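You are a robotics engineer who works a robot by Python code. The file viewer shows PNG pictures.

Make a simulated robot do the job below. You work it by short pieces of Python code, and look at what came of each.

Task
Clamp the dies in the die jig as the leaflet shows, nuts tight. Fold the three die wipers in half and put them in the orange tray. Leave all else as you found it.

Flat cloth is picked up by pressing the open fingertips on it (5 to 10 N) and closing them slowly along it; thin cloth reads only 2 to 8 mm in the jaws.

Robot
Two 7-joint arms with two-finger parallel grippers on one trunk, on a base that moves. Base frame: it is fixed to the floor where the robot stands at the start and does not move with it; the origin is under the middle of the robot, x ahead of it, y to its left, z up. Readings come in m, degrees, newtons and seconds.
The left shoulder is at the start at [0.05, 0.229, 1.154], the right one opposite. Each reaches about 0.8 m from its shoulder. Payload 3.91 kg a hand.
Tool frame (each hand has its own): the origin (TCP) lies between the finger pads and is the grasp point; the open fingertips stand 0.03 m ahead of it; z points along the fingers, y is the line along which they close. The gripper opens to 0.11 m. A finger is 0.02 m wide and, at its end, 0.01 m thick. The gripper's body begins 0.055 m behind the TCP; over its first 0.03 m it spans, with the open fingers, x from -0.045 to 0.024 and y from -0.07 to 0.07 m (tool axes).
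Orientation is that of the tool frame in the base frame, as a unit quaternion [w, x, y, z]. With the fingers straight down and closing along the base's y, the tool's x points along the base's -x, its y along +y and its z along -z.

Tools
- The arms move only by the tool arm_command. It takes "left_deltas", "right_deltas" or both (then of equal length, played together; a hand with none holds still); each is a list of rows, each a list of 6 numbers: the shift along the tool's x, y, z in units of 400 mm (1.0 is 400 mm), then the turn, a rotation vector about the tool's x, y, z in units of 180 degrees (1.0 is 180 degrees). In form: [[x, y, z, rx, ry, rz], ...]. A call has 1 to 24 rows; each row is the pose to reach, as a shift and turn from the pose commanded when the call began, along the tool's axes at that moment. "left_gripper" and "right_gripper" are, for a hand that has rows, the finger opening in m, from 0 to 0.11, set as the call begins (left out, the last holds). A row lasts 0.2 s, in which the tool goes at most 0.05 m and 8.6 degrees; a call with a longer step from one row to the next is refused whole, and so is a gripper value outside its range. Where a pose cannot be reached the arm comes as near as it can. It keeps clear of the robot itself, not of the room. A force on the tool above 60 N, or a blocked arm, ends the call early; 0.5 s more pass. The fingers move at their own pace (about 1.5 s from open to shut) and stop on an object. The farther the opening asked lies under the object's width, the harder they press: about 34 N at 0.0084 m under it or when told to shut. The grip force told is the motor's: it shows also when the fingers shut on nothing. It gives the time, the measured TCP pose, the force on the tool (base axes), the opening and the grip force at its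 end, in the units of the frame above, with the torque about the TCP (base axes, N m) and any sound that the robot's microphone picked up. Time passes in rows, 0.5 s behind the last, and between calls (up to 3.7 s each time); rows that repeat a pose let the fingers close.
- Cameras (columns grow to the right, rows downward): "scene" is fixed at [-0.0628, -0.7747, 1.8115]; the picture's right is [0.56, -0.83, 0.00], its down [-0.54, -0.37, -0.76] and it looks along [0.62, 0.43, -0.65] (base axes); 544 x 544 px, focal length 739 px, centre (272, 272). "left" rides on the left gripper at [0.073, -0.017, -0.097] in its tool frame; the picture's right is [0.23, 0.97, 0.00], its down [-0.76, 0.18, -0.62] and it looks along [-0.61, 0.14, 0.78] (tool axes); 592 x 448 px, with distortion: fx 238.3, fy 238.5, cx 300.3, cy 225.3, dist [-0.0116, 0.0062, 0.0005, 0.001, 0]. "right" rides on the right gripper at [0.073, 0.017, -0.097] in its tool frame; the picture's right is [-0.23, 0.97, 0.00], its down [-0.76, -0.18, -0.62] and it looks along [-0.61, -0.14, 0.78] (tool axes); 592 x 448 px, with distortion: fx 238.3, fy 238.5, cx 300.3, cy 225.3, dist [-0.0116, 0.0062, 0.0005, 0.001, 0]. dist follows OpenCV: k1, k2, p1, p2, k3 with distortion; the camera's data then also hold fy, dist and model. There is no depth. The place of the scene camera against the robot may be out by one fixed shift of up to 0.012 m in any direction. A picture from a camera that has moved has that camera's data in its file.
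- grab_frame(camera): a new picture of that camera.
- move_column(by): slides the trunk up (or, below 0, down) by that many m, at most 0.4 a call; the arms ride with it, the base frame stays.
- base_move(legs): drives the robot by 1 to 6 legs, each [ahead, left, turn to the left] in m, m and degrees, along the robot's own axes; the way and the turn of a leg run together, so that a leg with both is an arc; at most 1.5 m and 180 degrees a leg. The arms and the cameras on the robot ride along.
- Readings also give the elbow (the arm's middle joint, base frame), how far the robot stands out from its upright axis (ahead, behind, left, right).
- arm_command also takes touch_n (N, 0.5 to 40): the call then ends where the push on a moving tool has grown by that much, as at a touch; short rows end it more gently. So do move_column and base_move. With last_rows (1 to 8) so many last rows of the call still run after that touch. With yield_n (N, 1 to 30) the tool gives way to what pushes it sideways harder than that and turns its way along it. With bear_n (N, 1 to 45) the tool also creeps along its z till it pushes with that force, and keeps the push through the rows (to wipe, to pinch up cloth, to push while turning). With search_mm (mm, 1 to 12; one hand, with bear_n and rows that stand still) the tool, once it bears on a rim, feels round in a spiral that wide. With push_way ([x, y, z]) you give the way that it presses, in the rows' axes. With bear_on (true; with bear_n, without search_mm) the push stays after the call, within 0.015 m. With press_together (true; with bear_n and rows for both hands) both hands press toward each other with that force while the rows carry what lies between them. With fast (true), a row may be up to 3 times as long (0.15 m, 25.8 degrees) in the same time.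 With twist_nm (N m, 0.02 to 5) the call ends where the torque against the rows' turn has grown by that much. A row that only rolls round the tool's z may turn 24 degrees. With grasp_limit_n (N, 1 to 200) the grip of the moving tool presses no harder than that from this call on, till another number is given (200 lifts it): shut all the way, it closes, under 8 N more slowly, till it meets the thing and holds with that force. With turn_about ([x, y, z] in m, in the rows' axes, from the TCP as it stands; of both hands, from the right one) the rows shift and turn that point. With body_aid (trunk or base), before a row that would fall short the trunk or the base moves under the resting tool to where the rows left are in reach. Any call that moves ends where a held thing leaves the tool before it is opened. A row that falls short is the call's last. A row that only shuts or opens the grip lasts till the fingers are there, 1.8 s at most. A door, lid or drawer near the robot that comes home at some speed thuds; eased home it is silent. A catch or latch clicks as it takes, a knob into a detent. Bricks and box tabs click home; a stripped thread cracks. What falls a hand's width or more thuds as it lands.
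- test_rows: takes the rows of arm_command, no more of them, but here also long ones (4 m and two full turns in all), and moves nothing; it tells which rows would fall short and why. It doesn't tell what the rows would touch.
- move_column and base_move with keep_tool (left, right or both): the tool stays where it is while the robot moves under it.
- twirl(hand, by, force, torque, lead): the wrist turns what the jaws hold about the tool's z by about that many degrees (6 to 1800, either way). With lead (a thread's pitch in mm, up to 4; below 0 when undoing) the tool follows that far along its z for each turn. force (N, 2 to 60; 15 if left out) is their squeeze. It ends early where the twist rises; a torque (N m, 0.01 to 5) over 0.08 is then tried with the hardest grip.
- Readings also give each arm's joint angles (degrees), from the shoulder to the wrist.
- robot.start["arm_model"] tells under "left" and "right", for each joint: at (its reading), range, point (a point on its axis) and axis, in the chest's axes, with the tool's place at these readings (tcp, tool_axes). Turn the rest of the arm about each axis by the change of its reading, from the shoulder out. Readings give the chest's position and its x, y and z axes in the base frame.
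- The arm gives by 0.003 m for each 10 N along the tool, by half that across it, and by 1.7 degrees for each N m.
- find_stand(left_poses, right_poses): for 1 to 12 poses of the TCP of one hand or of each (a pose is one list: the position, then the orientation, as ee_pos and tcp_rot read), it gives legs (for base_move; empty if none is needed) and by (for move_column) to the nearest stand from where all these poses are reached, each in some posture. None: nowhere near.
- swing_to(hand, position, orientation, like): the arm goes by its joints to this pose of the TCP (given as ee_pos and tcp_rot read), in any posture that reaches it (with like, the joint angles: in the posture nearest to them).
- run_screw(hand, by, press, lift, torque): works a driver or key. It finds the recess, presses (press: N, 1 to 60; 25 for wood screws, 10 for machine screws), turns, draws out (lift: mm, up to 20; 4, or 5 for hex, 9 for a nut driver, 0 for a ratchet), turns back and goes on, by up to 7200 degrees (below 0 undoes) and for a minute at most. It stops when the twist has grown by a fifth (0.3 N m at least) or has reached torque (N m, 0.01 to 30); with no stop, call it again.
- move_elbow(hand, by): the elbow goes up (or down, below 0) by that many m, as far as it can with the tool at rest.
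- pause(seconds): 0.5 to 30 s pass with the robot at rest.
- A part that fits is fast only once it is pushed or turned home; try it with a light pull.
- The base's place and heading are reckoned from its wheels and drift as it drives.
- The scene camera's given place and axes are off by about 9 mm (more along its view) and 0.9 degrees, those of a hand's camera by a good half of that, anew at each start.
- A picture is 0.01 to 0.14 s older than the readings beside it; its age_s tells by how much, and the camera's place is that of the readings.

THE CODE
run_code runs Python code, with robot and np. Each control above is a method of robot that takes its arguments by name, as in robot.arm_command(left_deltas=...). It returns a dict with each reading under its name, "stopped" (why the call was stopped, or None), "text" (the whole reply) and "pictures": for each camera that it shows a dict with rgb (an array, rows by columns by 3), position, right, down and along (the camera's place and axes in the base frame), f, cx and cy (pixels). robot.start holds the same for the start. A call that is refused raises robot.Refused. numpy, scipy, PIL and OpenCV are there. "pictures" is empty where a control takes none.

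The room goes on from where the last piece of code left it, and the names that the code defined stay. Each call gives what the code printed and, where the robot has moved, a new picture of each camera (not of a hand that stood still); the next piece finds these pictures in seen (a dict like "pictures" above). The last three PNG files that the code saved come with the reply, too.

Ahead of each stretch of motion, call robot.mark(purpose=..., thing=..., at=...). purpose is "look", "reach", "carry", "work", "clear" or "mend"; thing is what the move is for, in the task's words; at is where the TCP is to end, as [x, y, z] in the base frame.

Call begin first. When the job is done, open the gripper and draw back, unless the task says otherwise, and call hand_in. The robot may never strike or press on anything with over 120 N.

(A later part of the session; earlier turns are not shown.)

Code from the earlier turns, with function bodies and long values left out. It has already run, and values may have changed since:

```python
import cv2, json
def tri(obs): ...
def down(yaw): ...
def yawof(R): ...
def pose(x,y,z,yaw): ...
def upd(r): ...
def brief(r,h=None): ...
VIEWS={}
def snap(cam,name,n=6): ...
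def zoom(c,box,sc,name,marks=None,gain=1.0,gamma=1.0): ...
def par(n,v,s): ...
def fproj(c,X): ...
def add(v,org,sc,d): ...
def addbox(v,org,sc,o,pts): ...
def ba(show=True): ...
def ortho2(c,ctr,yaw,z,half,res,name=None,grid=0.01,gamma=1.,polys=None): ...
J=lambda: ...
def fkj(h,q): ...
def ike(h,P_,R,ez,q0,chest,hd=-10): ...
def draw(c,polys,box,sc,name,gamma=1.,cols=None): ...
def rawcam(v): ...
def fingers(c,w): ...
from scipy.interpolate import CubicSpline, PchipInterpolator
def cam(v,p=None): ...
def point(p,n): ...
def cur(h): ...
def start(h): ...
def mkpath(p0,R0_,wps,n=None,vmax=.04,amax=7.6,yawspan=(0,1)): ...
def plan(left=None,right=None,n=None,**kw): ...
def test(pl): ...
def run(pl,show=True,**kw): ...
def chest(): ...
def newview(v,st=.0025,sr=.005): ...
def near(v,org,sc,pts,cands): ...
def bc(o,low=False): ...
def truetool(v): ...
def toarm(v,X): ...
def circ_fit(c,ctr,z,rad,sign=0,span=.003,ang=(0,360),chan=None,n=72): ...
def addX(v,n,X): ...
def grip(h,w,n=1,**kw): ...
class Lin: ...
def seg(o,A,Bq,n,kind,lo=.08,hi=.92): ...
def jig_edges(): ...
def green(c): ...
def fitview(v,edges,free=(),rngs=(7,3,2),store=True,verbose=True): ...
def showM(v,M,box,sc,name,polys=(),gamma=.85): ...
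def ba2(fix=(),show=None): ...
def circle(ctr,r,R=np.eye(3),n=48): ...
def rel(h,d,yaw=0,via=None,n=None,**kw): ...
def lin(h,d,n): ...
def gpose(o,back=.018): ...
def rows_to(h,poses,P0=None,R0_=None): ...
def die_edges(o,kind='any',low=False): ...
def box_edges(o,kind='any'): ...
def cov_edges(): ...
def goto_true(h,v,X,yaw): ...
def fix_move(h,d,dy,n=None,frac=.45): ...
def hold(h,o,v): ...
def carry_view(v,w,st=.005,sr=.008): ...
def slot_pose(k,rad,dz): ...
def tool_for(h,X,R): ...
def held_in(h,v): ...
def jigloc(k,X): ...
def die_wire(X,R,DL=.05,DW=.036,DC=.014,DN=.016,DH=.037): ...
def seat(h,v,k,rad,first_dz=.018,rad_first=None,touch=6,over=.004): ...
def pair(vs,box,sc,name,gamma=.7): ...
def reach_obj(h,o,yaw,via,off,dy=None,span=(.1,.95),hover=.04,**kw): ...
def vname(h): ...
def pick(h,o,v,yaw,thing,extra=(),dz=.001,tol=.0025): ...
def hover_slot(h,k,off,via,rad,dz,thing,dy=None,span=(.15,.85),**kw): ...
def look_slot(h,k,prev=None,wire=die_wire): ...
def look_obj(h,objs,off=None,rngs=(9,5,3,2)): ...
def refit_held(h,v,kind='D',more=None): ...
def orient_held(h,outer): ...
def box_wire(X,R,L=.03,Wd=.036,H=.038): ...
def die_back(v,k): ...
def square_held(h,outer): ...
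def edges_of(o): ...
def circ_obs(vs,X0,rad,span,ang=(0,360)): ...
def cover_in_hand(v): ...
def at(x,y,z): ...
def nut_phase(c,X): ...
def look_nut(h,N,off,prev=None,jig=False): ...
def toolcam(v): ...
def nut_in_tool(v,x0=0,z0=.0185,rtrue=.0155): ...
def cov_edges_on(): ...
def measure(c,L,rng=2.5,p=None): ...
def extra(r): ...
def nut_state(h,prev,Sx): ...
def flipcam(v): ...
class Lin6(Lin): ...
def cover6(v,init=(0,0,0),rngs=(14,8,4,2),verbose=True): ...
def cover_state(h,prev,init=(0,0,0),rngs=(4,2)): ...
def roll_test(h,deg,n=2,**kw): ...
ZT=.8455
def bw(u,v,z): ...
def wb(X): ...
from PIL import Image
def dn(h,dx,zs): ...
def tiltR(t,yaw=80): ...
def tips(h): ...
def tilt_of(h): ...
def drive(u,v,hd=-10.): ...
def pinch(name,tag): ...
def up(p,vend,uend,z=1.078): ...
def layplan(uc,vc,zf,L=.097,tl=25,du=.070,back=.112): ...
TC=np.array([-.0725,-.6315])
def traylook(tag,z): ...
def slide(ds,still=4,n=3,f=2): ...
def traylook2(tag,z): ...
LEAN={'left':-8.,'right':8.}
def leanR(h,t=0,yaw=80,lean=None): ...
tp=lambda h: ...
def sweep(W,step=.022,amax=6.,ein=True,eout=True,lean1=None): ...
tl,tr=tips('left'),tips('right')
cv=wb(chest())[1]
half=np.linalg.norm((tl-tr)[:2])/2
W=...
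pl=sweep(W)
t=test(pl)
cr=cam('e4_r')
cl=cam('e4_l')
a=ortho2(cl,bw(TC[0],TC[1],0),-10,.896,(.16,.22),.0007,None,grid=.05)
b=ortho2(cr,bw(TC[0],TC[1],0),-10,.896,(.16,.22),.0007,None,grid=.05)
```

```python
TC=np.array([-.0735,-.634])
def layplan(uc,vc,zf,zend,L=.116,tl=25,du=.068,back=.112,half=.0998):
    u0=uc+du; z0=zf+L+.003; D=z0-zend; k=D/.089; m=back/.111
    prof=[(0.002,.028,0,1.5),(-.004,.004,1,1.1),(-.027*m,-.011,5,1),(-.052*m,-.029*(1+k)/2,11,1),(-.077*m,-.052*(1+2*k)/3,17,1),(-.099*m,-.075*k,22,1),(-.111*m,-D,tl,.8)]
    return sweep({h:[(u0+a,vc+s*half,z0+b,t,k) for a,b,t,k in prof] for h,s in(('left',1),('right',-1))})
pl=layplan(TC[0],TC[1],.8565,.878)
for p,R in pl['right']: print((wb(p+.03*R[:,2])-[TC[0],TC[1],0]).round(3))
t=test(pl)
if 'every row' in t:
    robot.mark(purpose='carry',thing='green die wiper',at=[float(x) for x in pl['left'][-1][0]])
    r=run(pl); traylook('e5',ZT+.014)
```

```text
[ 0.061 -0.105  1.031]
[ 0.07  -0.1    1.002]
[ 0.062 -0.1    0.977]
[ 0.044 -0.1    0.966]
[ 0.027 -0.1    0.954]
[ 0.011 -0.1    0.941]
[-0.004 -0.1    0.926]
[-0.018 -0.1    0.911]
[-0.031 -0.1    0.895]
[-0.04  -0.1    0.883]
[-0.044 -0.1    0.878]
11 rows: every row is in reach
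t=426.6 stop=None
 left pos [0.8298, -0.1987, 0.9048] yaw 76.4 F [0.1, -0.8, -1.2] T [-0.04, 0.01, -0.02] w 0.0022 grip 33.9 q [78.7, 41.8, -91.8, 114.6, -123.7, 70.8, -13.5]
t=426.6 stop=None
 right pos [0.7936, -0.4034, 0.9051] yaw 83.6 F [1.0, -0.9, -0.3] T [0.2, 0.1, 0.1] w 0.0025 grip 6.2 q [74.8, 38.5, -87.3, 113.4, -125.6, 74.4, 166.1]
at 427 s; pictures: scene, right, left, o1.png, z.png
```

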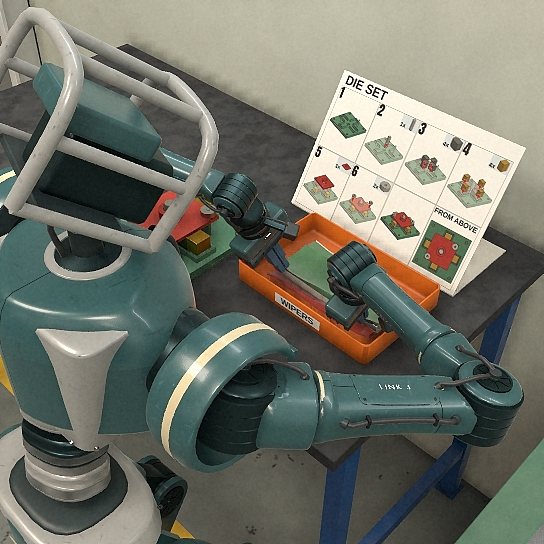

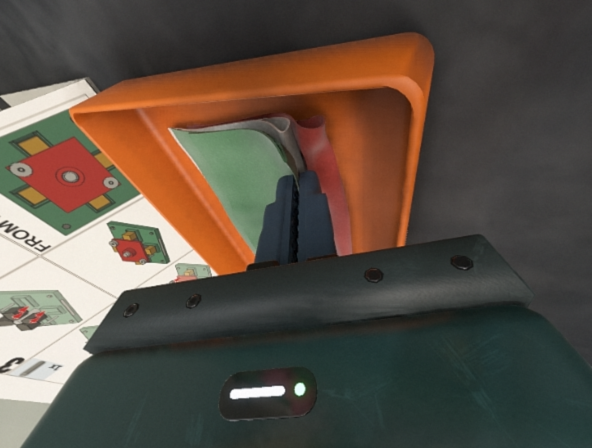

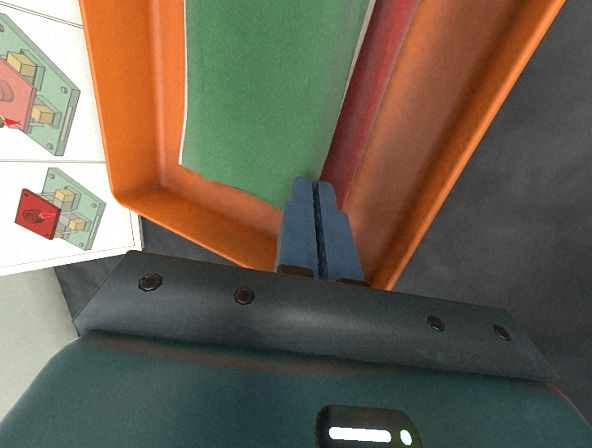

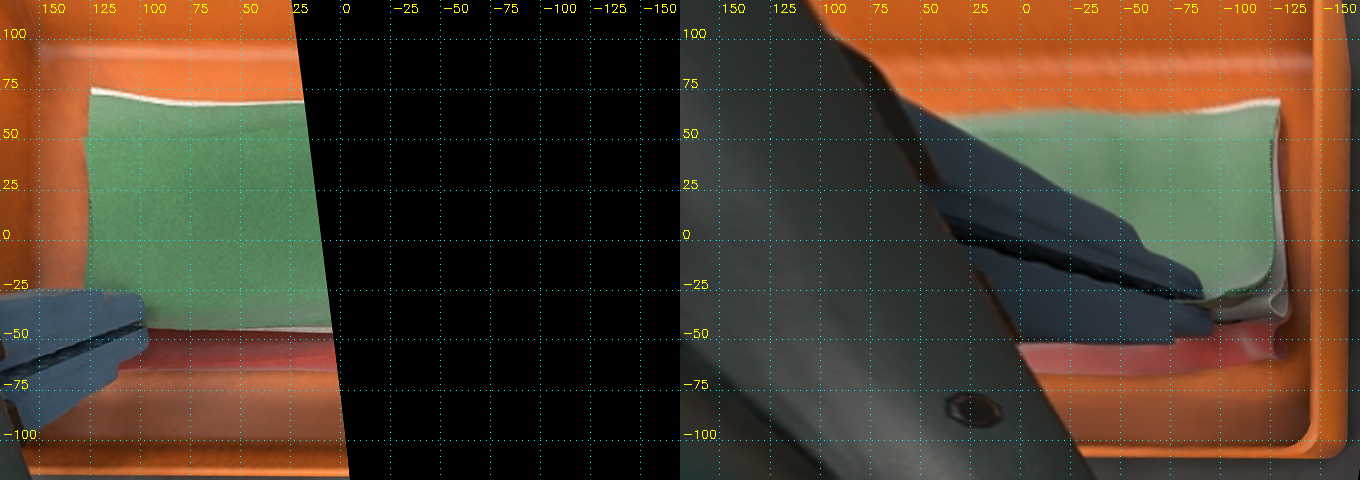

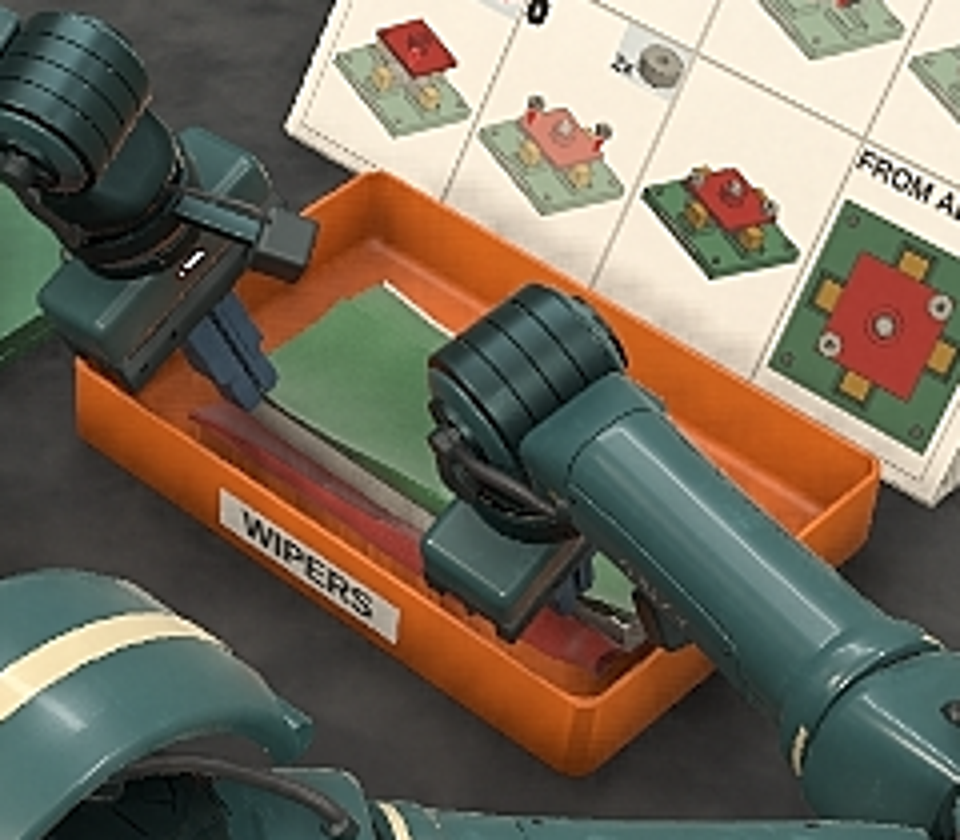

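```python
W={h:[(tips(h)[0]-.006,tips(h)[1],tips(h)[2]+.012,22,.7),(tips(h)[0]-.013,tips(h)[1],tips(h)[2]+.036,12,1),(tips(h)[0]+.005,tips(h)[1],.945,0,1.2)] for h in('left','right')}
pl=sweep(W,lean1=0)
pl={h:[start(h)]*2+ps for h,ps in pl.items()}
t=test(pl)
if 'every row' in t:
    robot.mark(purpose='clear',thing='green die wiper',at=[float(x) for x in pl['left'][-1][0]])
    r=run(pl,left_gripper=.026,right_gripper=.026); LEAN={'left':0.,'right':0.}
    traylook2('e6',ZT+.014); snap('scene','e6_s'); zoom(VIEWS['e6_s'],(220,170,460,380),4,'/tmp/z.png')
```

```text
8 rows: every row is in reach
t=429.0 stop=None
 left pos [0.8461, -0.2062, 0.9753] yaw 80.0 F [0.1, 0.0, -0.8] T [-0.01, 0.02, 0.0] w 0.0259 grip 0.1 q [88.7, 29.3, -86.2, 91.1, -90.9, 93.1, -28.2]
t=429.0 stop=None
 right pos [0.8113, -0.4026, 0.9752] yaw 80.2 F [0.4, -0.3, 0.2] T [0.04, 0.04, 0.01] w 0.0263 grip 0.2 q [85.9, 26.1, -82.4, 89.5, -93.7, 95.9, 152.7]
at 429 s; pictures: scene, right, left, o1.png, z.png
```

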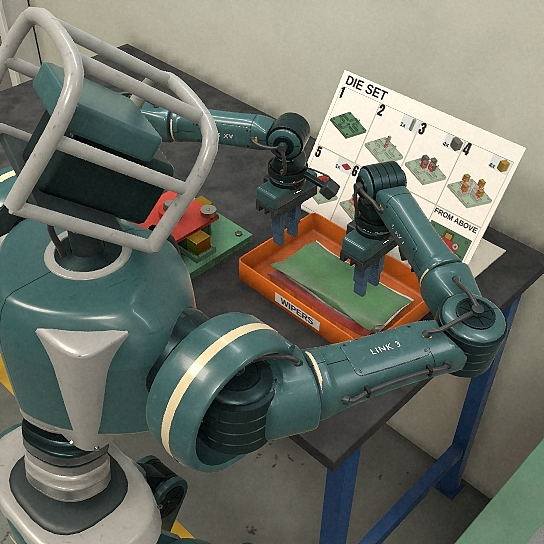

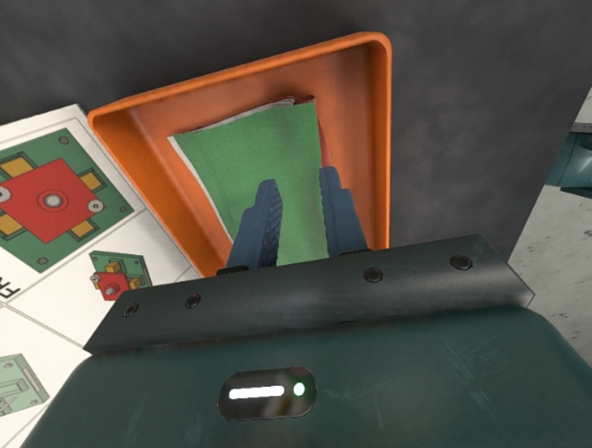

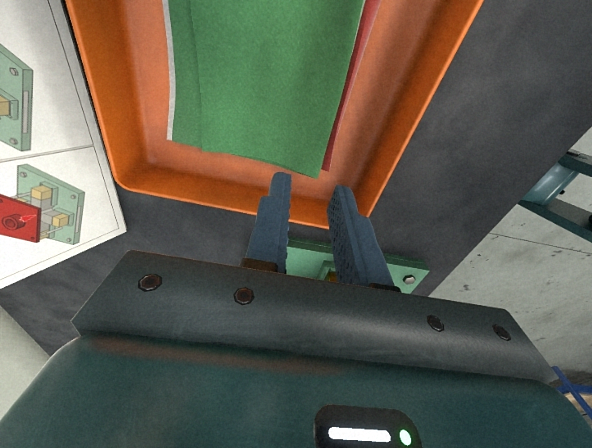

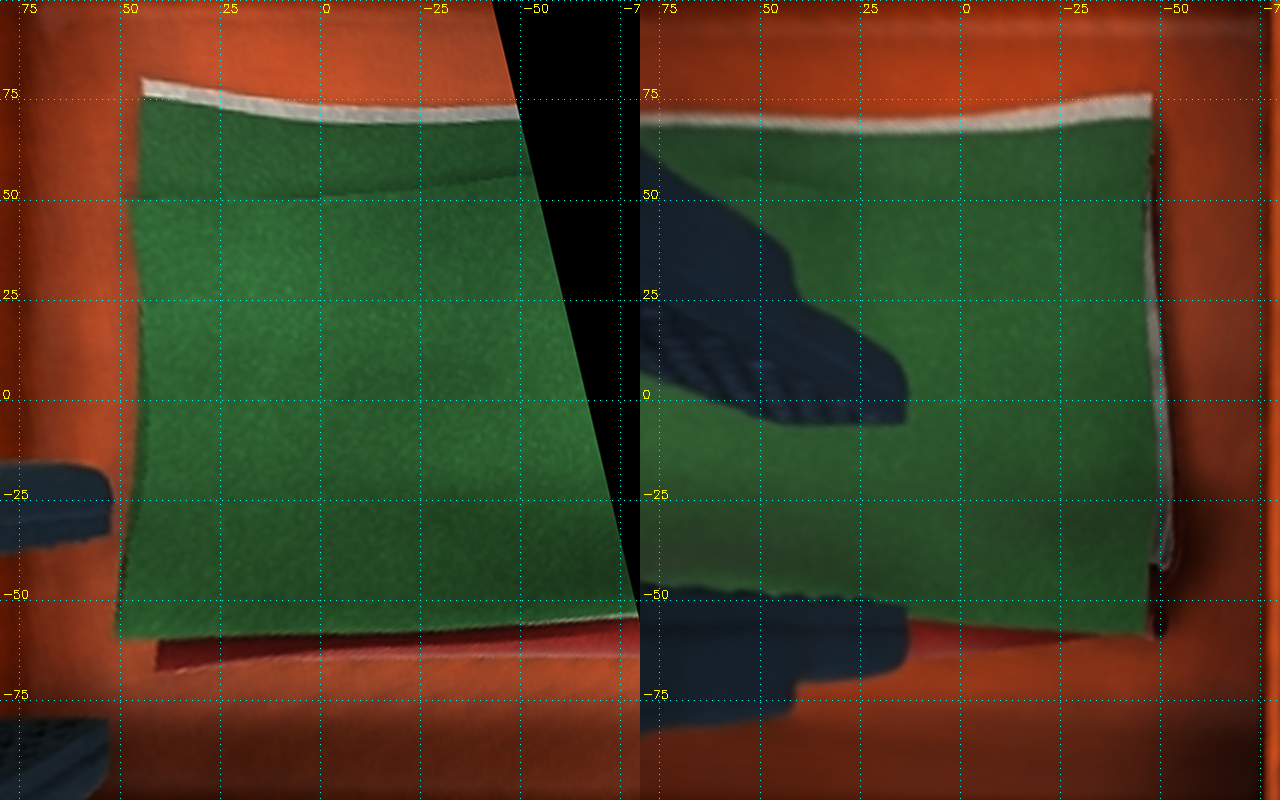

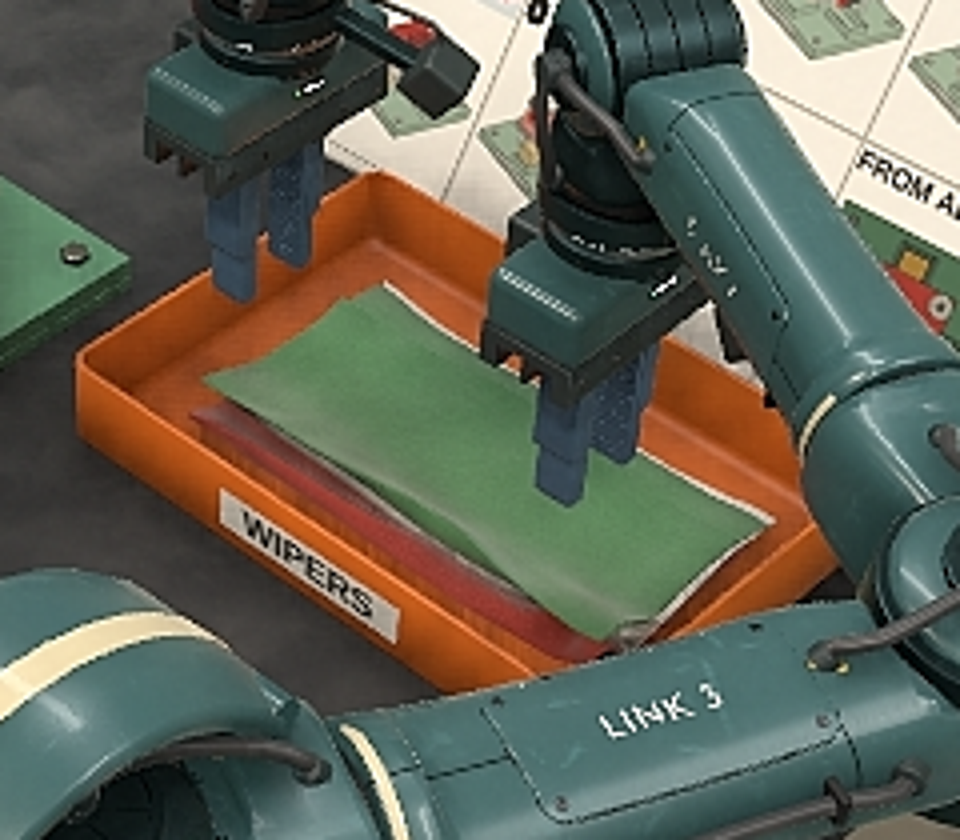

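```python
snap('scene','e6_s',n=12)
zoom(VIEWS['e6_s'],(255,245,305,295),16,'/tmp/z.png',gamma=.8)
pair([VIEWS['e6_l'],VIEWS['d9_l']],(290,135,410,205),6,'/tmp/p.png',gamma=.8)
pair([VIEWS['e5_r'],VIEWS['d8_r']],(260,70,500,170),3,'/tmp/p2.png',gamma=.6)
def T(obs,tc=TC): 
    X,e=tri([(cam(v),np.array(p,float)) for v,p in obs]); return (wb(X)-[tc[0],tc[1],ZT]).round(4),np.round(e,4)
print('green crease L',T([('e6_s',(271.2,264.8)),('e6_l',(320,177))]))
print('white crease L',T([('d9_s',(220+222/4,170+379/4)),('d9_l',(376,172))]))
print('red crease L',T([('d9_s',(220+190/4,170+416/4)),('d9_l',(395,172))]))
print('green far L',T([('e6_s',(220+384/4,170+283/4)),('e6_l',(167,139))]))
```

```text
green crease L (array([-0.0596,  0.1246,  0.0242]), array([0.001, 0.001]))
white crease L (array([-0.0443,  0.1293,  0.0133]), array([0.0006, 0.0006]))
red crease L (array([-0.0686,  0.1273,  0.0056]), array([0.0006, 0.0006]))
green far L (array([ 0.0889,  0.1363, -0.008 ]), array([0.0028, 0.0028]))
at 429 s; pictures: z.png, p.png, p2.png
```

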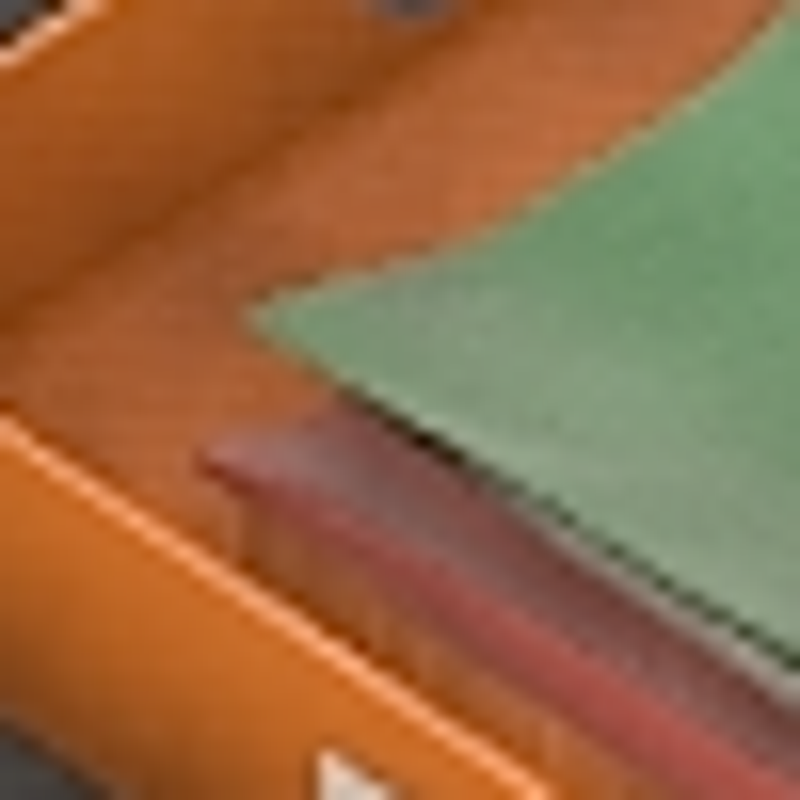

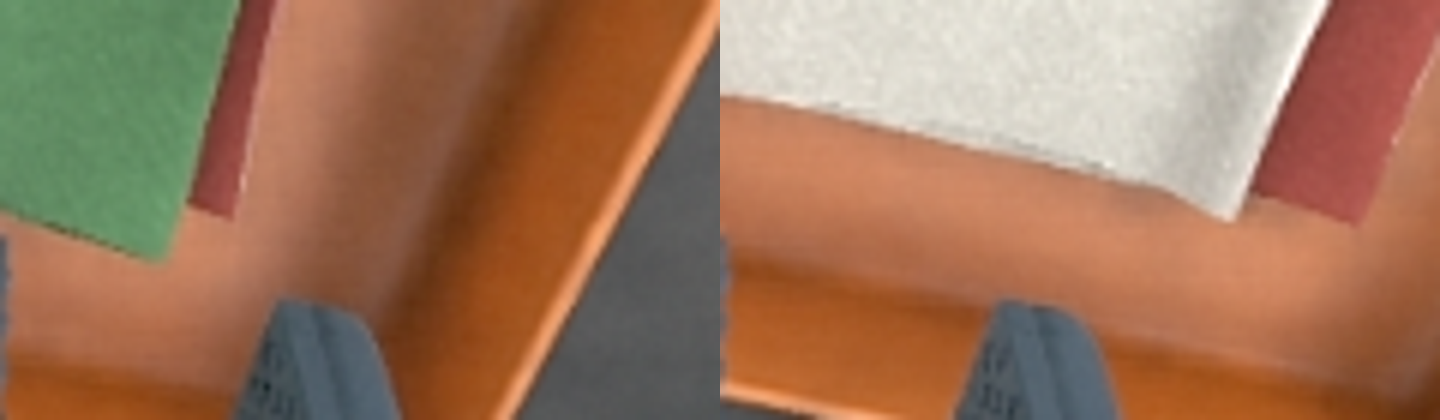

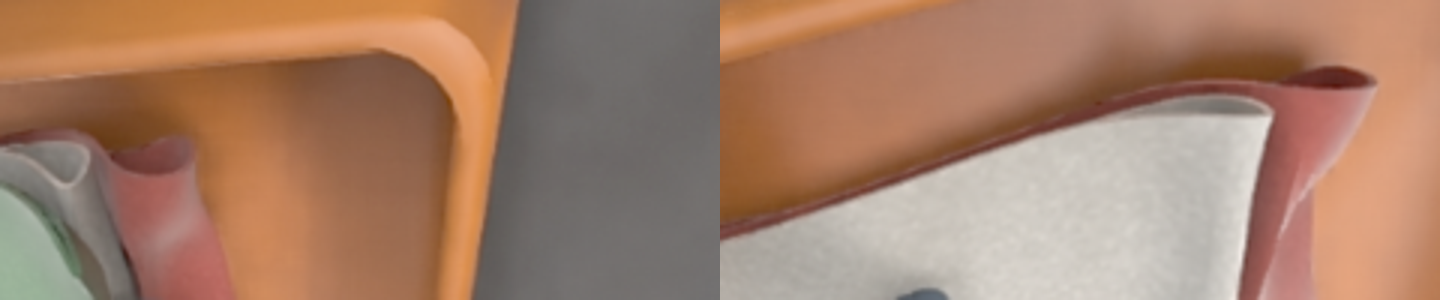

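```python
pl=sweep({'left':[(TC[0]+.002,TC[1]+.098,.895,0,1.5),(TC[0]+.010,TC[1]+.097,.8625,0,.8)],'right':[(TC[0]+.004,TC[1]-.098,.895,0,1.5),(TC[0]+.012,TC[1]-.098,.8610,0,.8)]})
t=test(pl)
robot.mark(purpose='mend',thing='green die wiper',at=[float(x) for x in bw(TC[0]+.028,TC[1]+.097,.888)])
r=run(pl)
r=slide({'left':[.018,0],'right':[.013,0]},still=5,n=4,f=3)
traylook2('e7',ZT+.013)
```

```text
5 rows: every row is in reach
t=430.5 stop=None
 left pos [0.8938, -0.2173, 0.8922] yaw 80.0 F [0.2, -0.1, -0.6] T [0.02, 0.03, 0.0] w 0.0259 grip 0.1 q [81.5, 22.8, -89.9, 74.9, -96.7, 84.9, -37.5]
t=430.5 stop=None
 right pos [0.8619, -0.4099, 0.8913] yaw 80.2 F [0.5, -0.4, 0.1] T [0.05, 0.06, 0.01] w 0.0263 grip 0.0 q [79.3, 19.7, -86.3, 72.6, -99.8, 87.2, 142.4]
  left off by [-0.0015  0.0004 -0.0052]
  right off by [-0.0016  0.0007 -0.0052]
t=432.8 stop=None
 left pos [0.9104, -0.2205, 0.8873] yaw 80.0 F [-1.7, 0.3, 2.9] T [0.01, 0.13, 0.02] w 0.0259 grip 0.1 q [81.2, 20.1, -89.9, 68.5, -96.5, 84.4, -41.2]
t=432.8 stop=None
 right pos [0.8735, -0.4118, 0.8858] yaw 80.3 F [-1.2, 0.4, 2.5] T [-0.02, 0.06, -0.01] w 0.0263 grip 0.0 q [79.0, 17.8, -86.4, 67.9, -99.9, 86.5, 139.7]
at 433 s; pictures: scene, right, left, o1.png
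```

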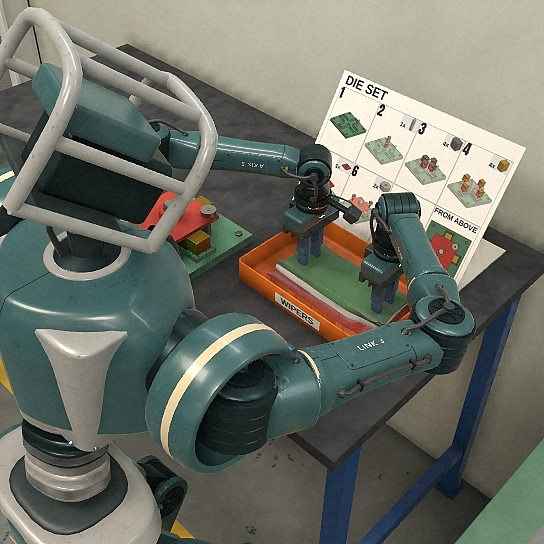

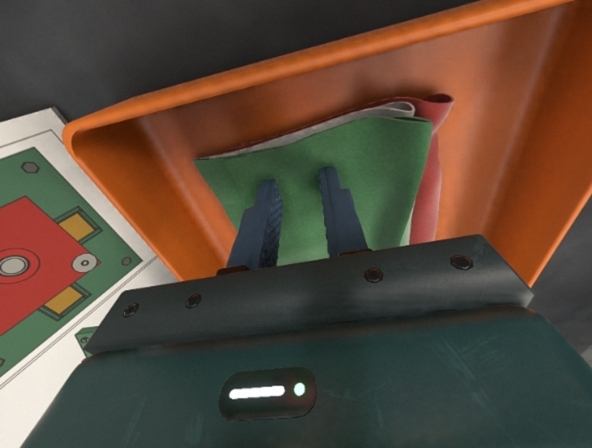

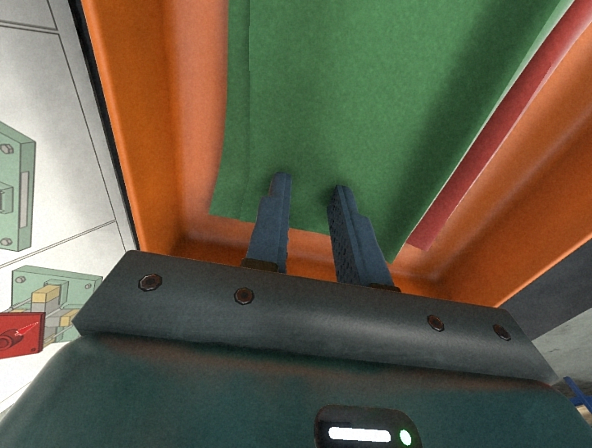

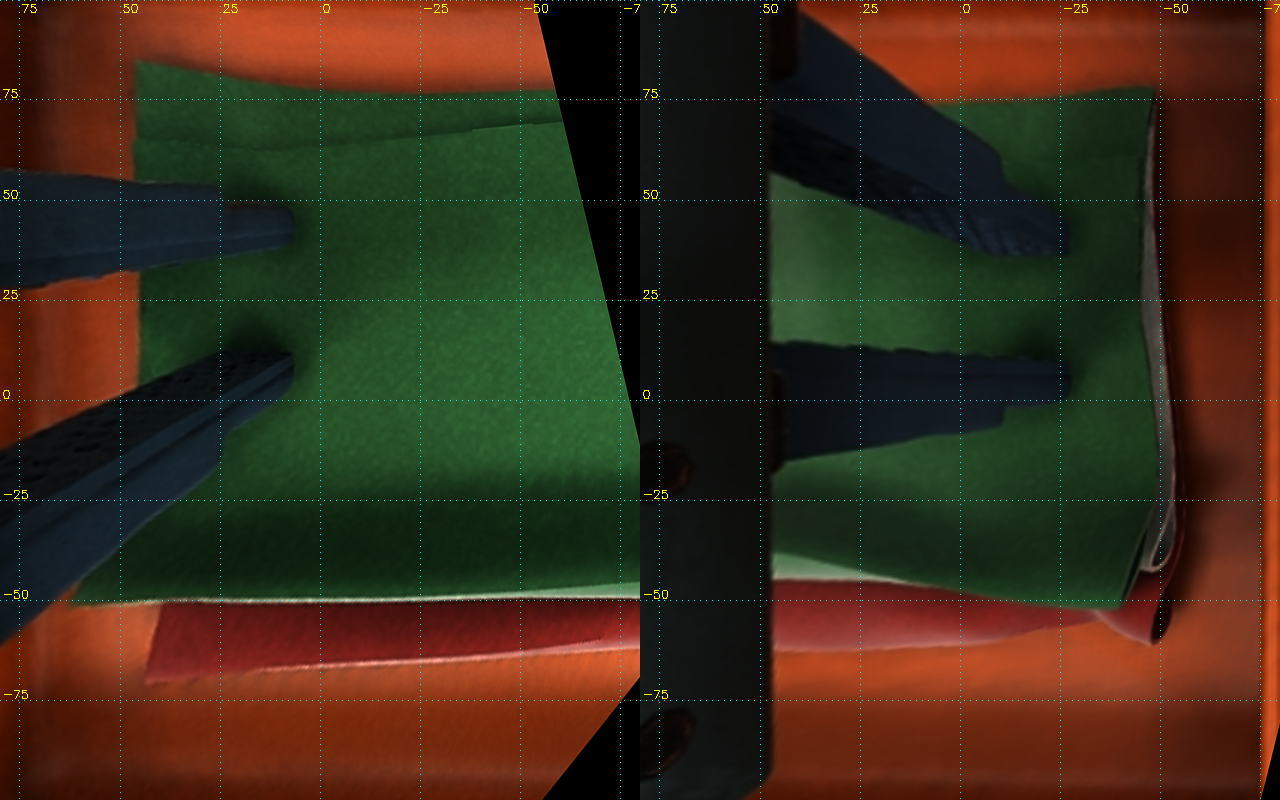

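```python
cv=wb(chest())[1]
robot.mark(purpose='clear',thing='die wipers',at=[float(x) for x in bw(-.24,cv+.17,1.06)])
pl=sweep({h:[(tips(h)[0]-.002,tips(h)[1],.925,0,1.5)] for h in('left','right')},eout=False)
r=run(pl,show=False)
pl=plan(left=dict(p=[bw(-.10,cv+.125,1.02),bw(-.24,cv+.17,1.06)],R=down(80),ein=False),right=dict(p=[bw(-.10,cv-.125,1.02),bw(-.24,cv-.19,1.06)],R=down(90),ein=False))
t=test(pl)
if 'every row' in t:
    r=run(pl,left_gripper=.08,right_gripper=.08)
    snap('left','f_l'); snap('right','f_r'); snap('scene','f_s',n=10)
    Image.fromarray(VIEWS['f_s']['rgb']).resize((1088,1088),Image.BICUBIC).save('/tmp/s.png')
    Image.fromarray(np.vstack([VIEWS['f_l']['rgb'][:300],VIEWS['f_r']['rgb'][:300]])).resize((1184,1200),Image.BICUBIC).save('/tmp/p.png')
```

```text
left off by [ 0.0009  0.0004 -0.0022]
7 rows: every row is in reach
  left off by [ 0.0011  0.0007 -0.0029]
  right off by [ 0.001   0.0005 -0.0019]
t=435.9 stop=None
 left pos [0.7329, -0.1218, 1.0571] yaw 80.0 F [0.5, 0.0, -0.6] T [0.0, 0.07, 0.01] w 0.0799 grip 0.0 q [95.6, 48.7, -77.2, 122.0, -77.9, 102.1, -14.9]
t=435.9 stop=None
 right pos [0.6703, -0.4766, 1.0581] yaw 89.5 F [0.5, -0.4, 0.2] T [0.06, 0.05, 0.02] w 0.0796 grip 0.0 q [95.6, 51.9, -77.0, 122.4, -77.7, 102.5, 152.6]
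at 436 s; pictures: scene, right, left, s.png, p.png
```

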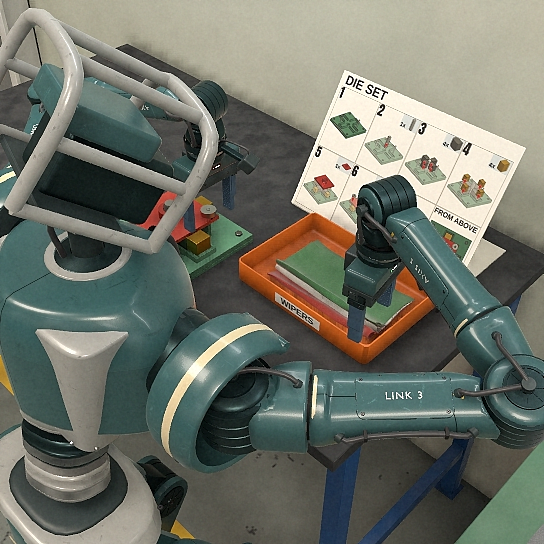

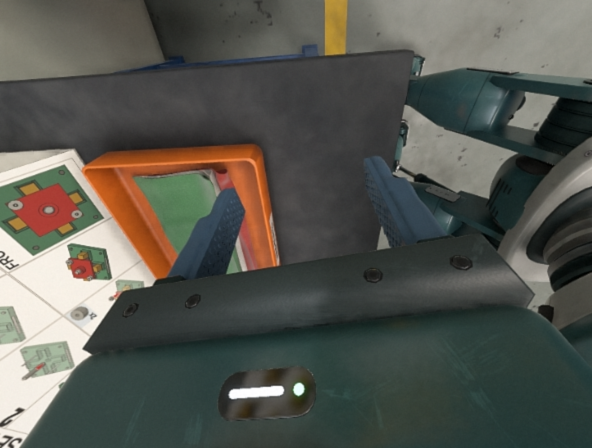

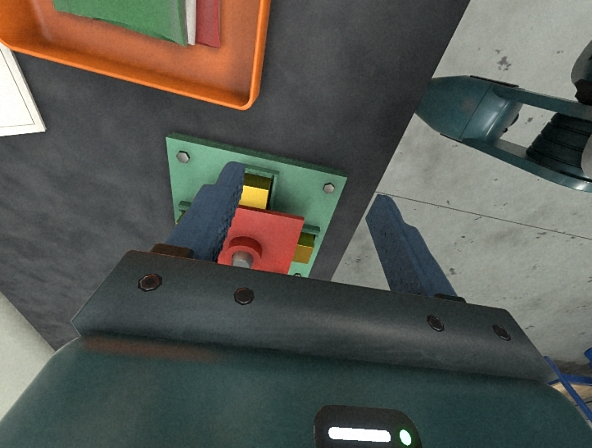

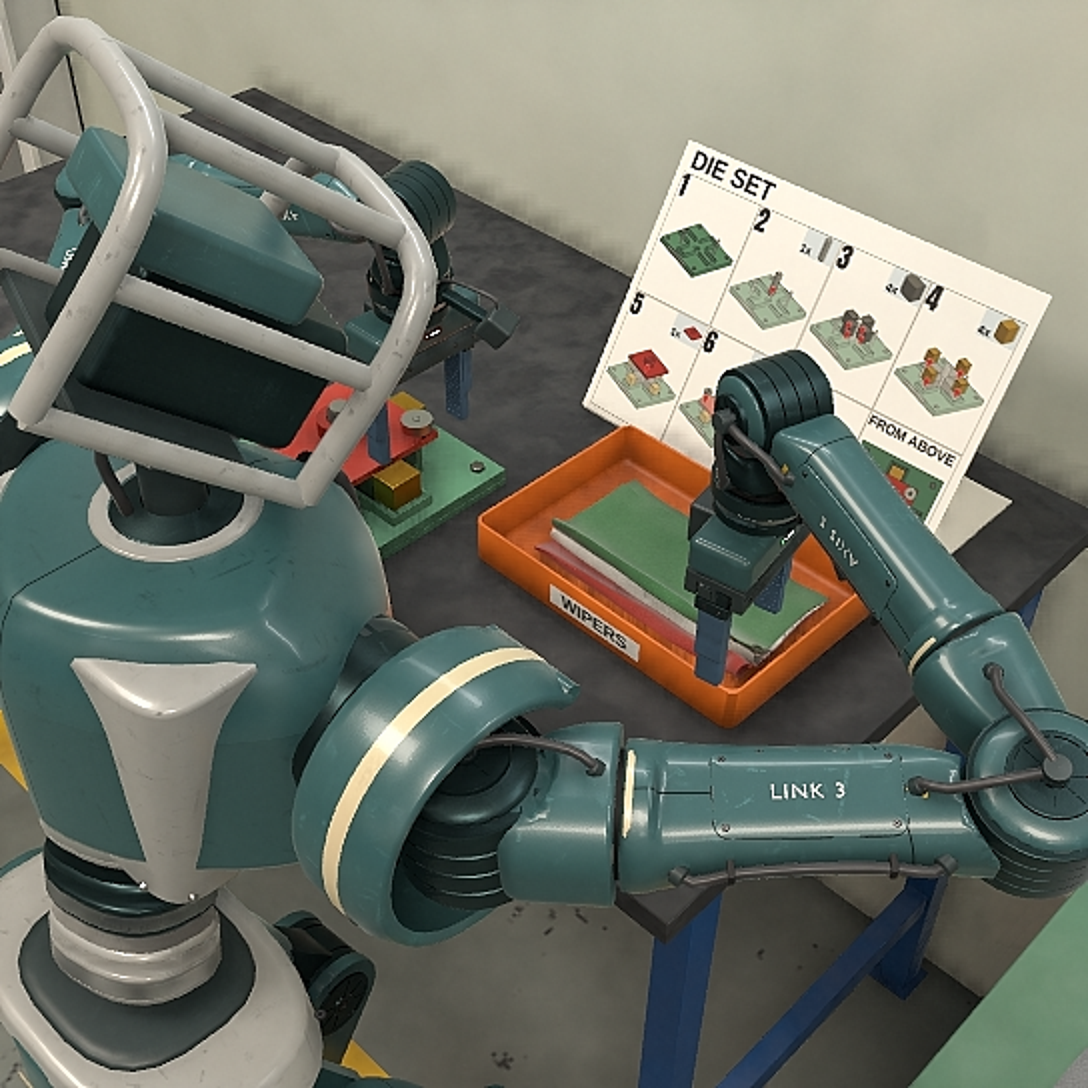

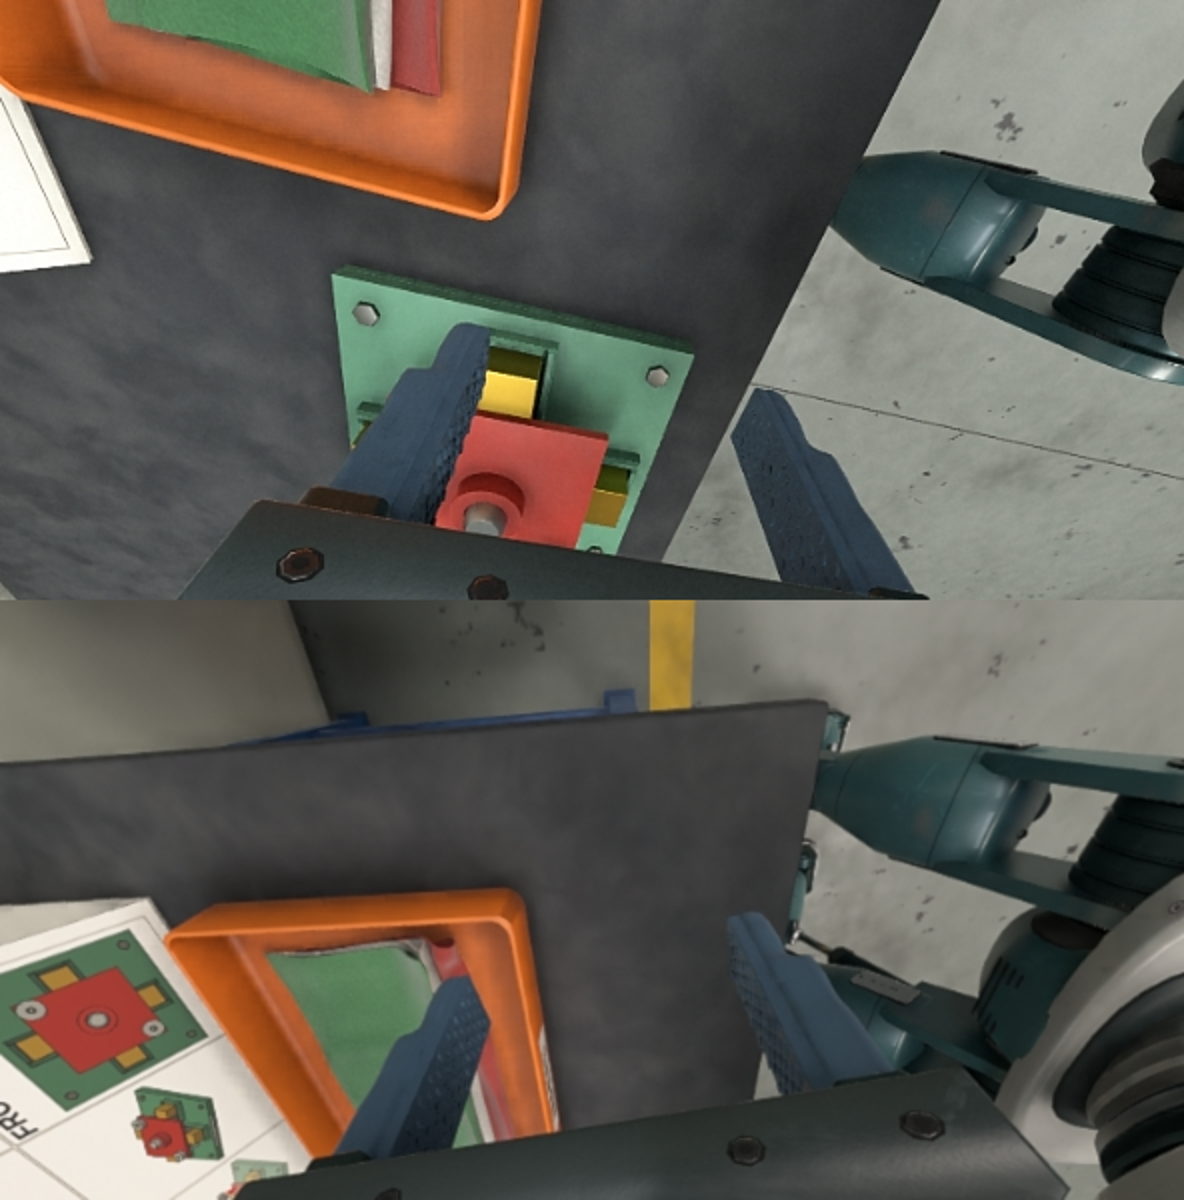

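```python
s0=robot.start['pictures']['scene']['rgb']; s1=VIEWS['e3_s']['rgb']; s2=VIEWS['f_s']['rgb']
box=(80,50,544,400)
ims=[np.array(Image.fromarray(np.array(s,np.uint8)).crop(box).resize((696,525),Image.BICUBIC)) for s in (s0,VIEWS['c3_s']['rgb'],s1,s2)]
Image.fromarray(np.vstack([np.hstack(ims[:2]),np.hstack(ims[2:])])).save('/tmp/cmp.png')
g=lambda s: cv2.cvtColor(np.array(s,np.uint8),cv2.COLOR_RGB2GRAY).astype(np.float32)
for nm,(x0,y0,x1,y1),a,b in [('tray label',(268,288,330,338),s0,s2),('leaflet',(335,66,520,170),s0,s2),('jig',(110,180,250,280),VIEWS['c3_s']['rgb'],s1)]:
    print(nm,np.round(cv2.phaseCorrelate(g(a)[y0:y1,x0:x1],g(b)[y0:y1,x0:x1])[0],2),'px')
print(r['text'][-400:])
```

```text
tray label [0.05 0.12] px
leaflet [-0.01 -0.01] px
jig [-0.05 -0.01] px
78]
left joints allow a turn about the tool's z of: [150.0, -190.0]
right joints allow a turn about the tool's z of: [20.0, -320.0]
trunk travel left (down, up): [-0.374, 0.129]
robot x, y, heading: [0.3421, -0.2297, -9.6]
stands out: [0.42, 0.3, 0.51, 0.52]
chest position: [0.3455, -0.2271, 1.1533]
chest axes: [[0.9844, -0.1757, -0.0001], [0.1757, 0.9844, 0.0], [0.0001, 0.0, 1.0]]
stops so far: 1
at 436 s; pictures: cmp.png
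```

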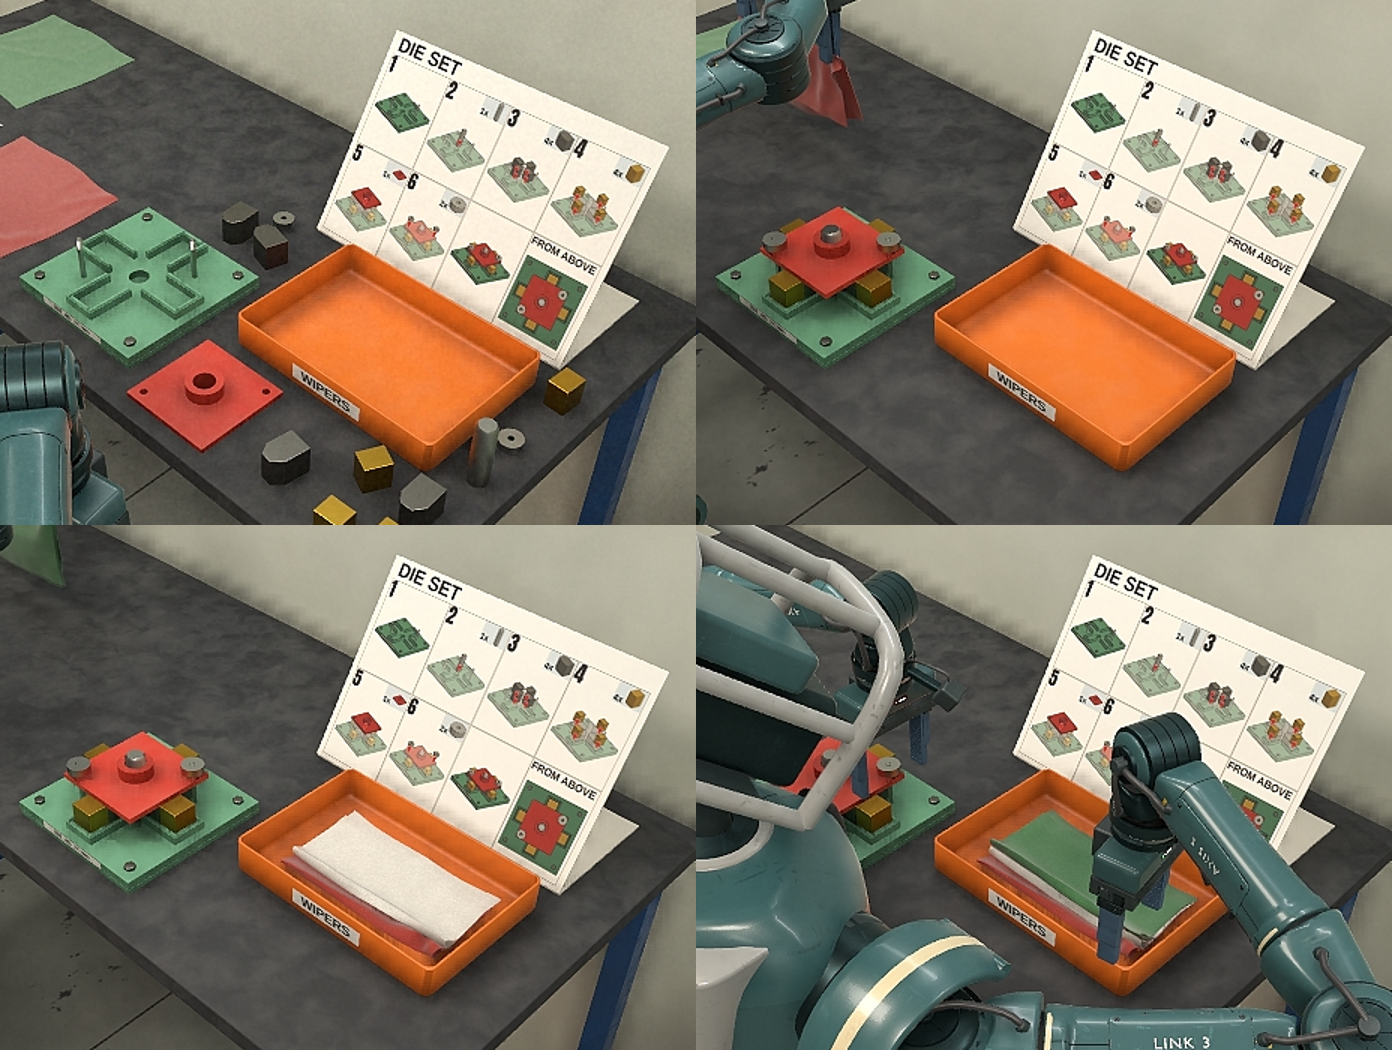

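Request:
hand_in()

```text
Handed in.
```

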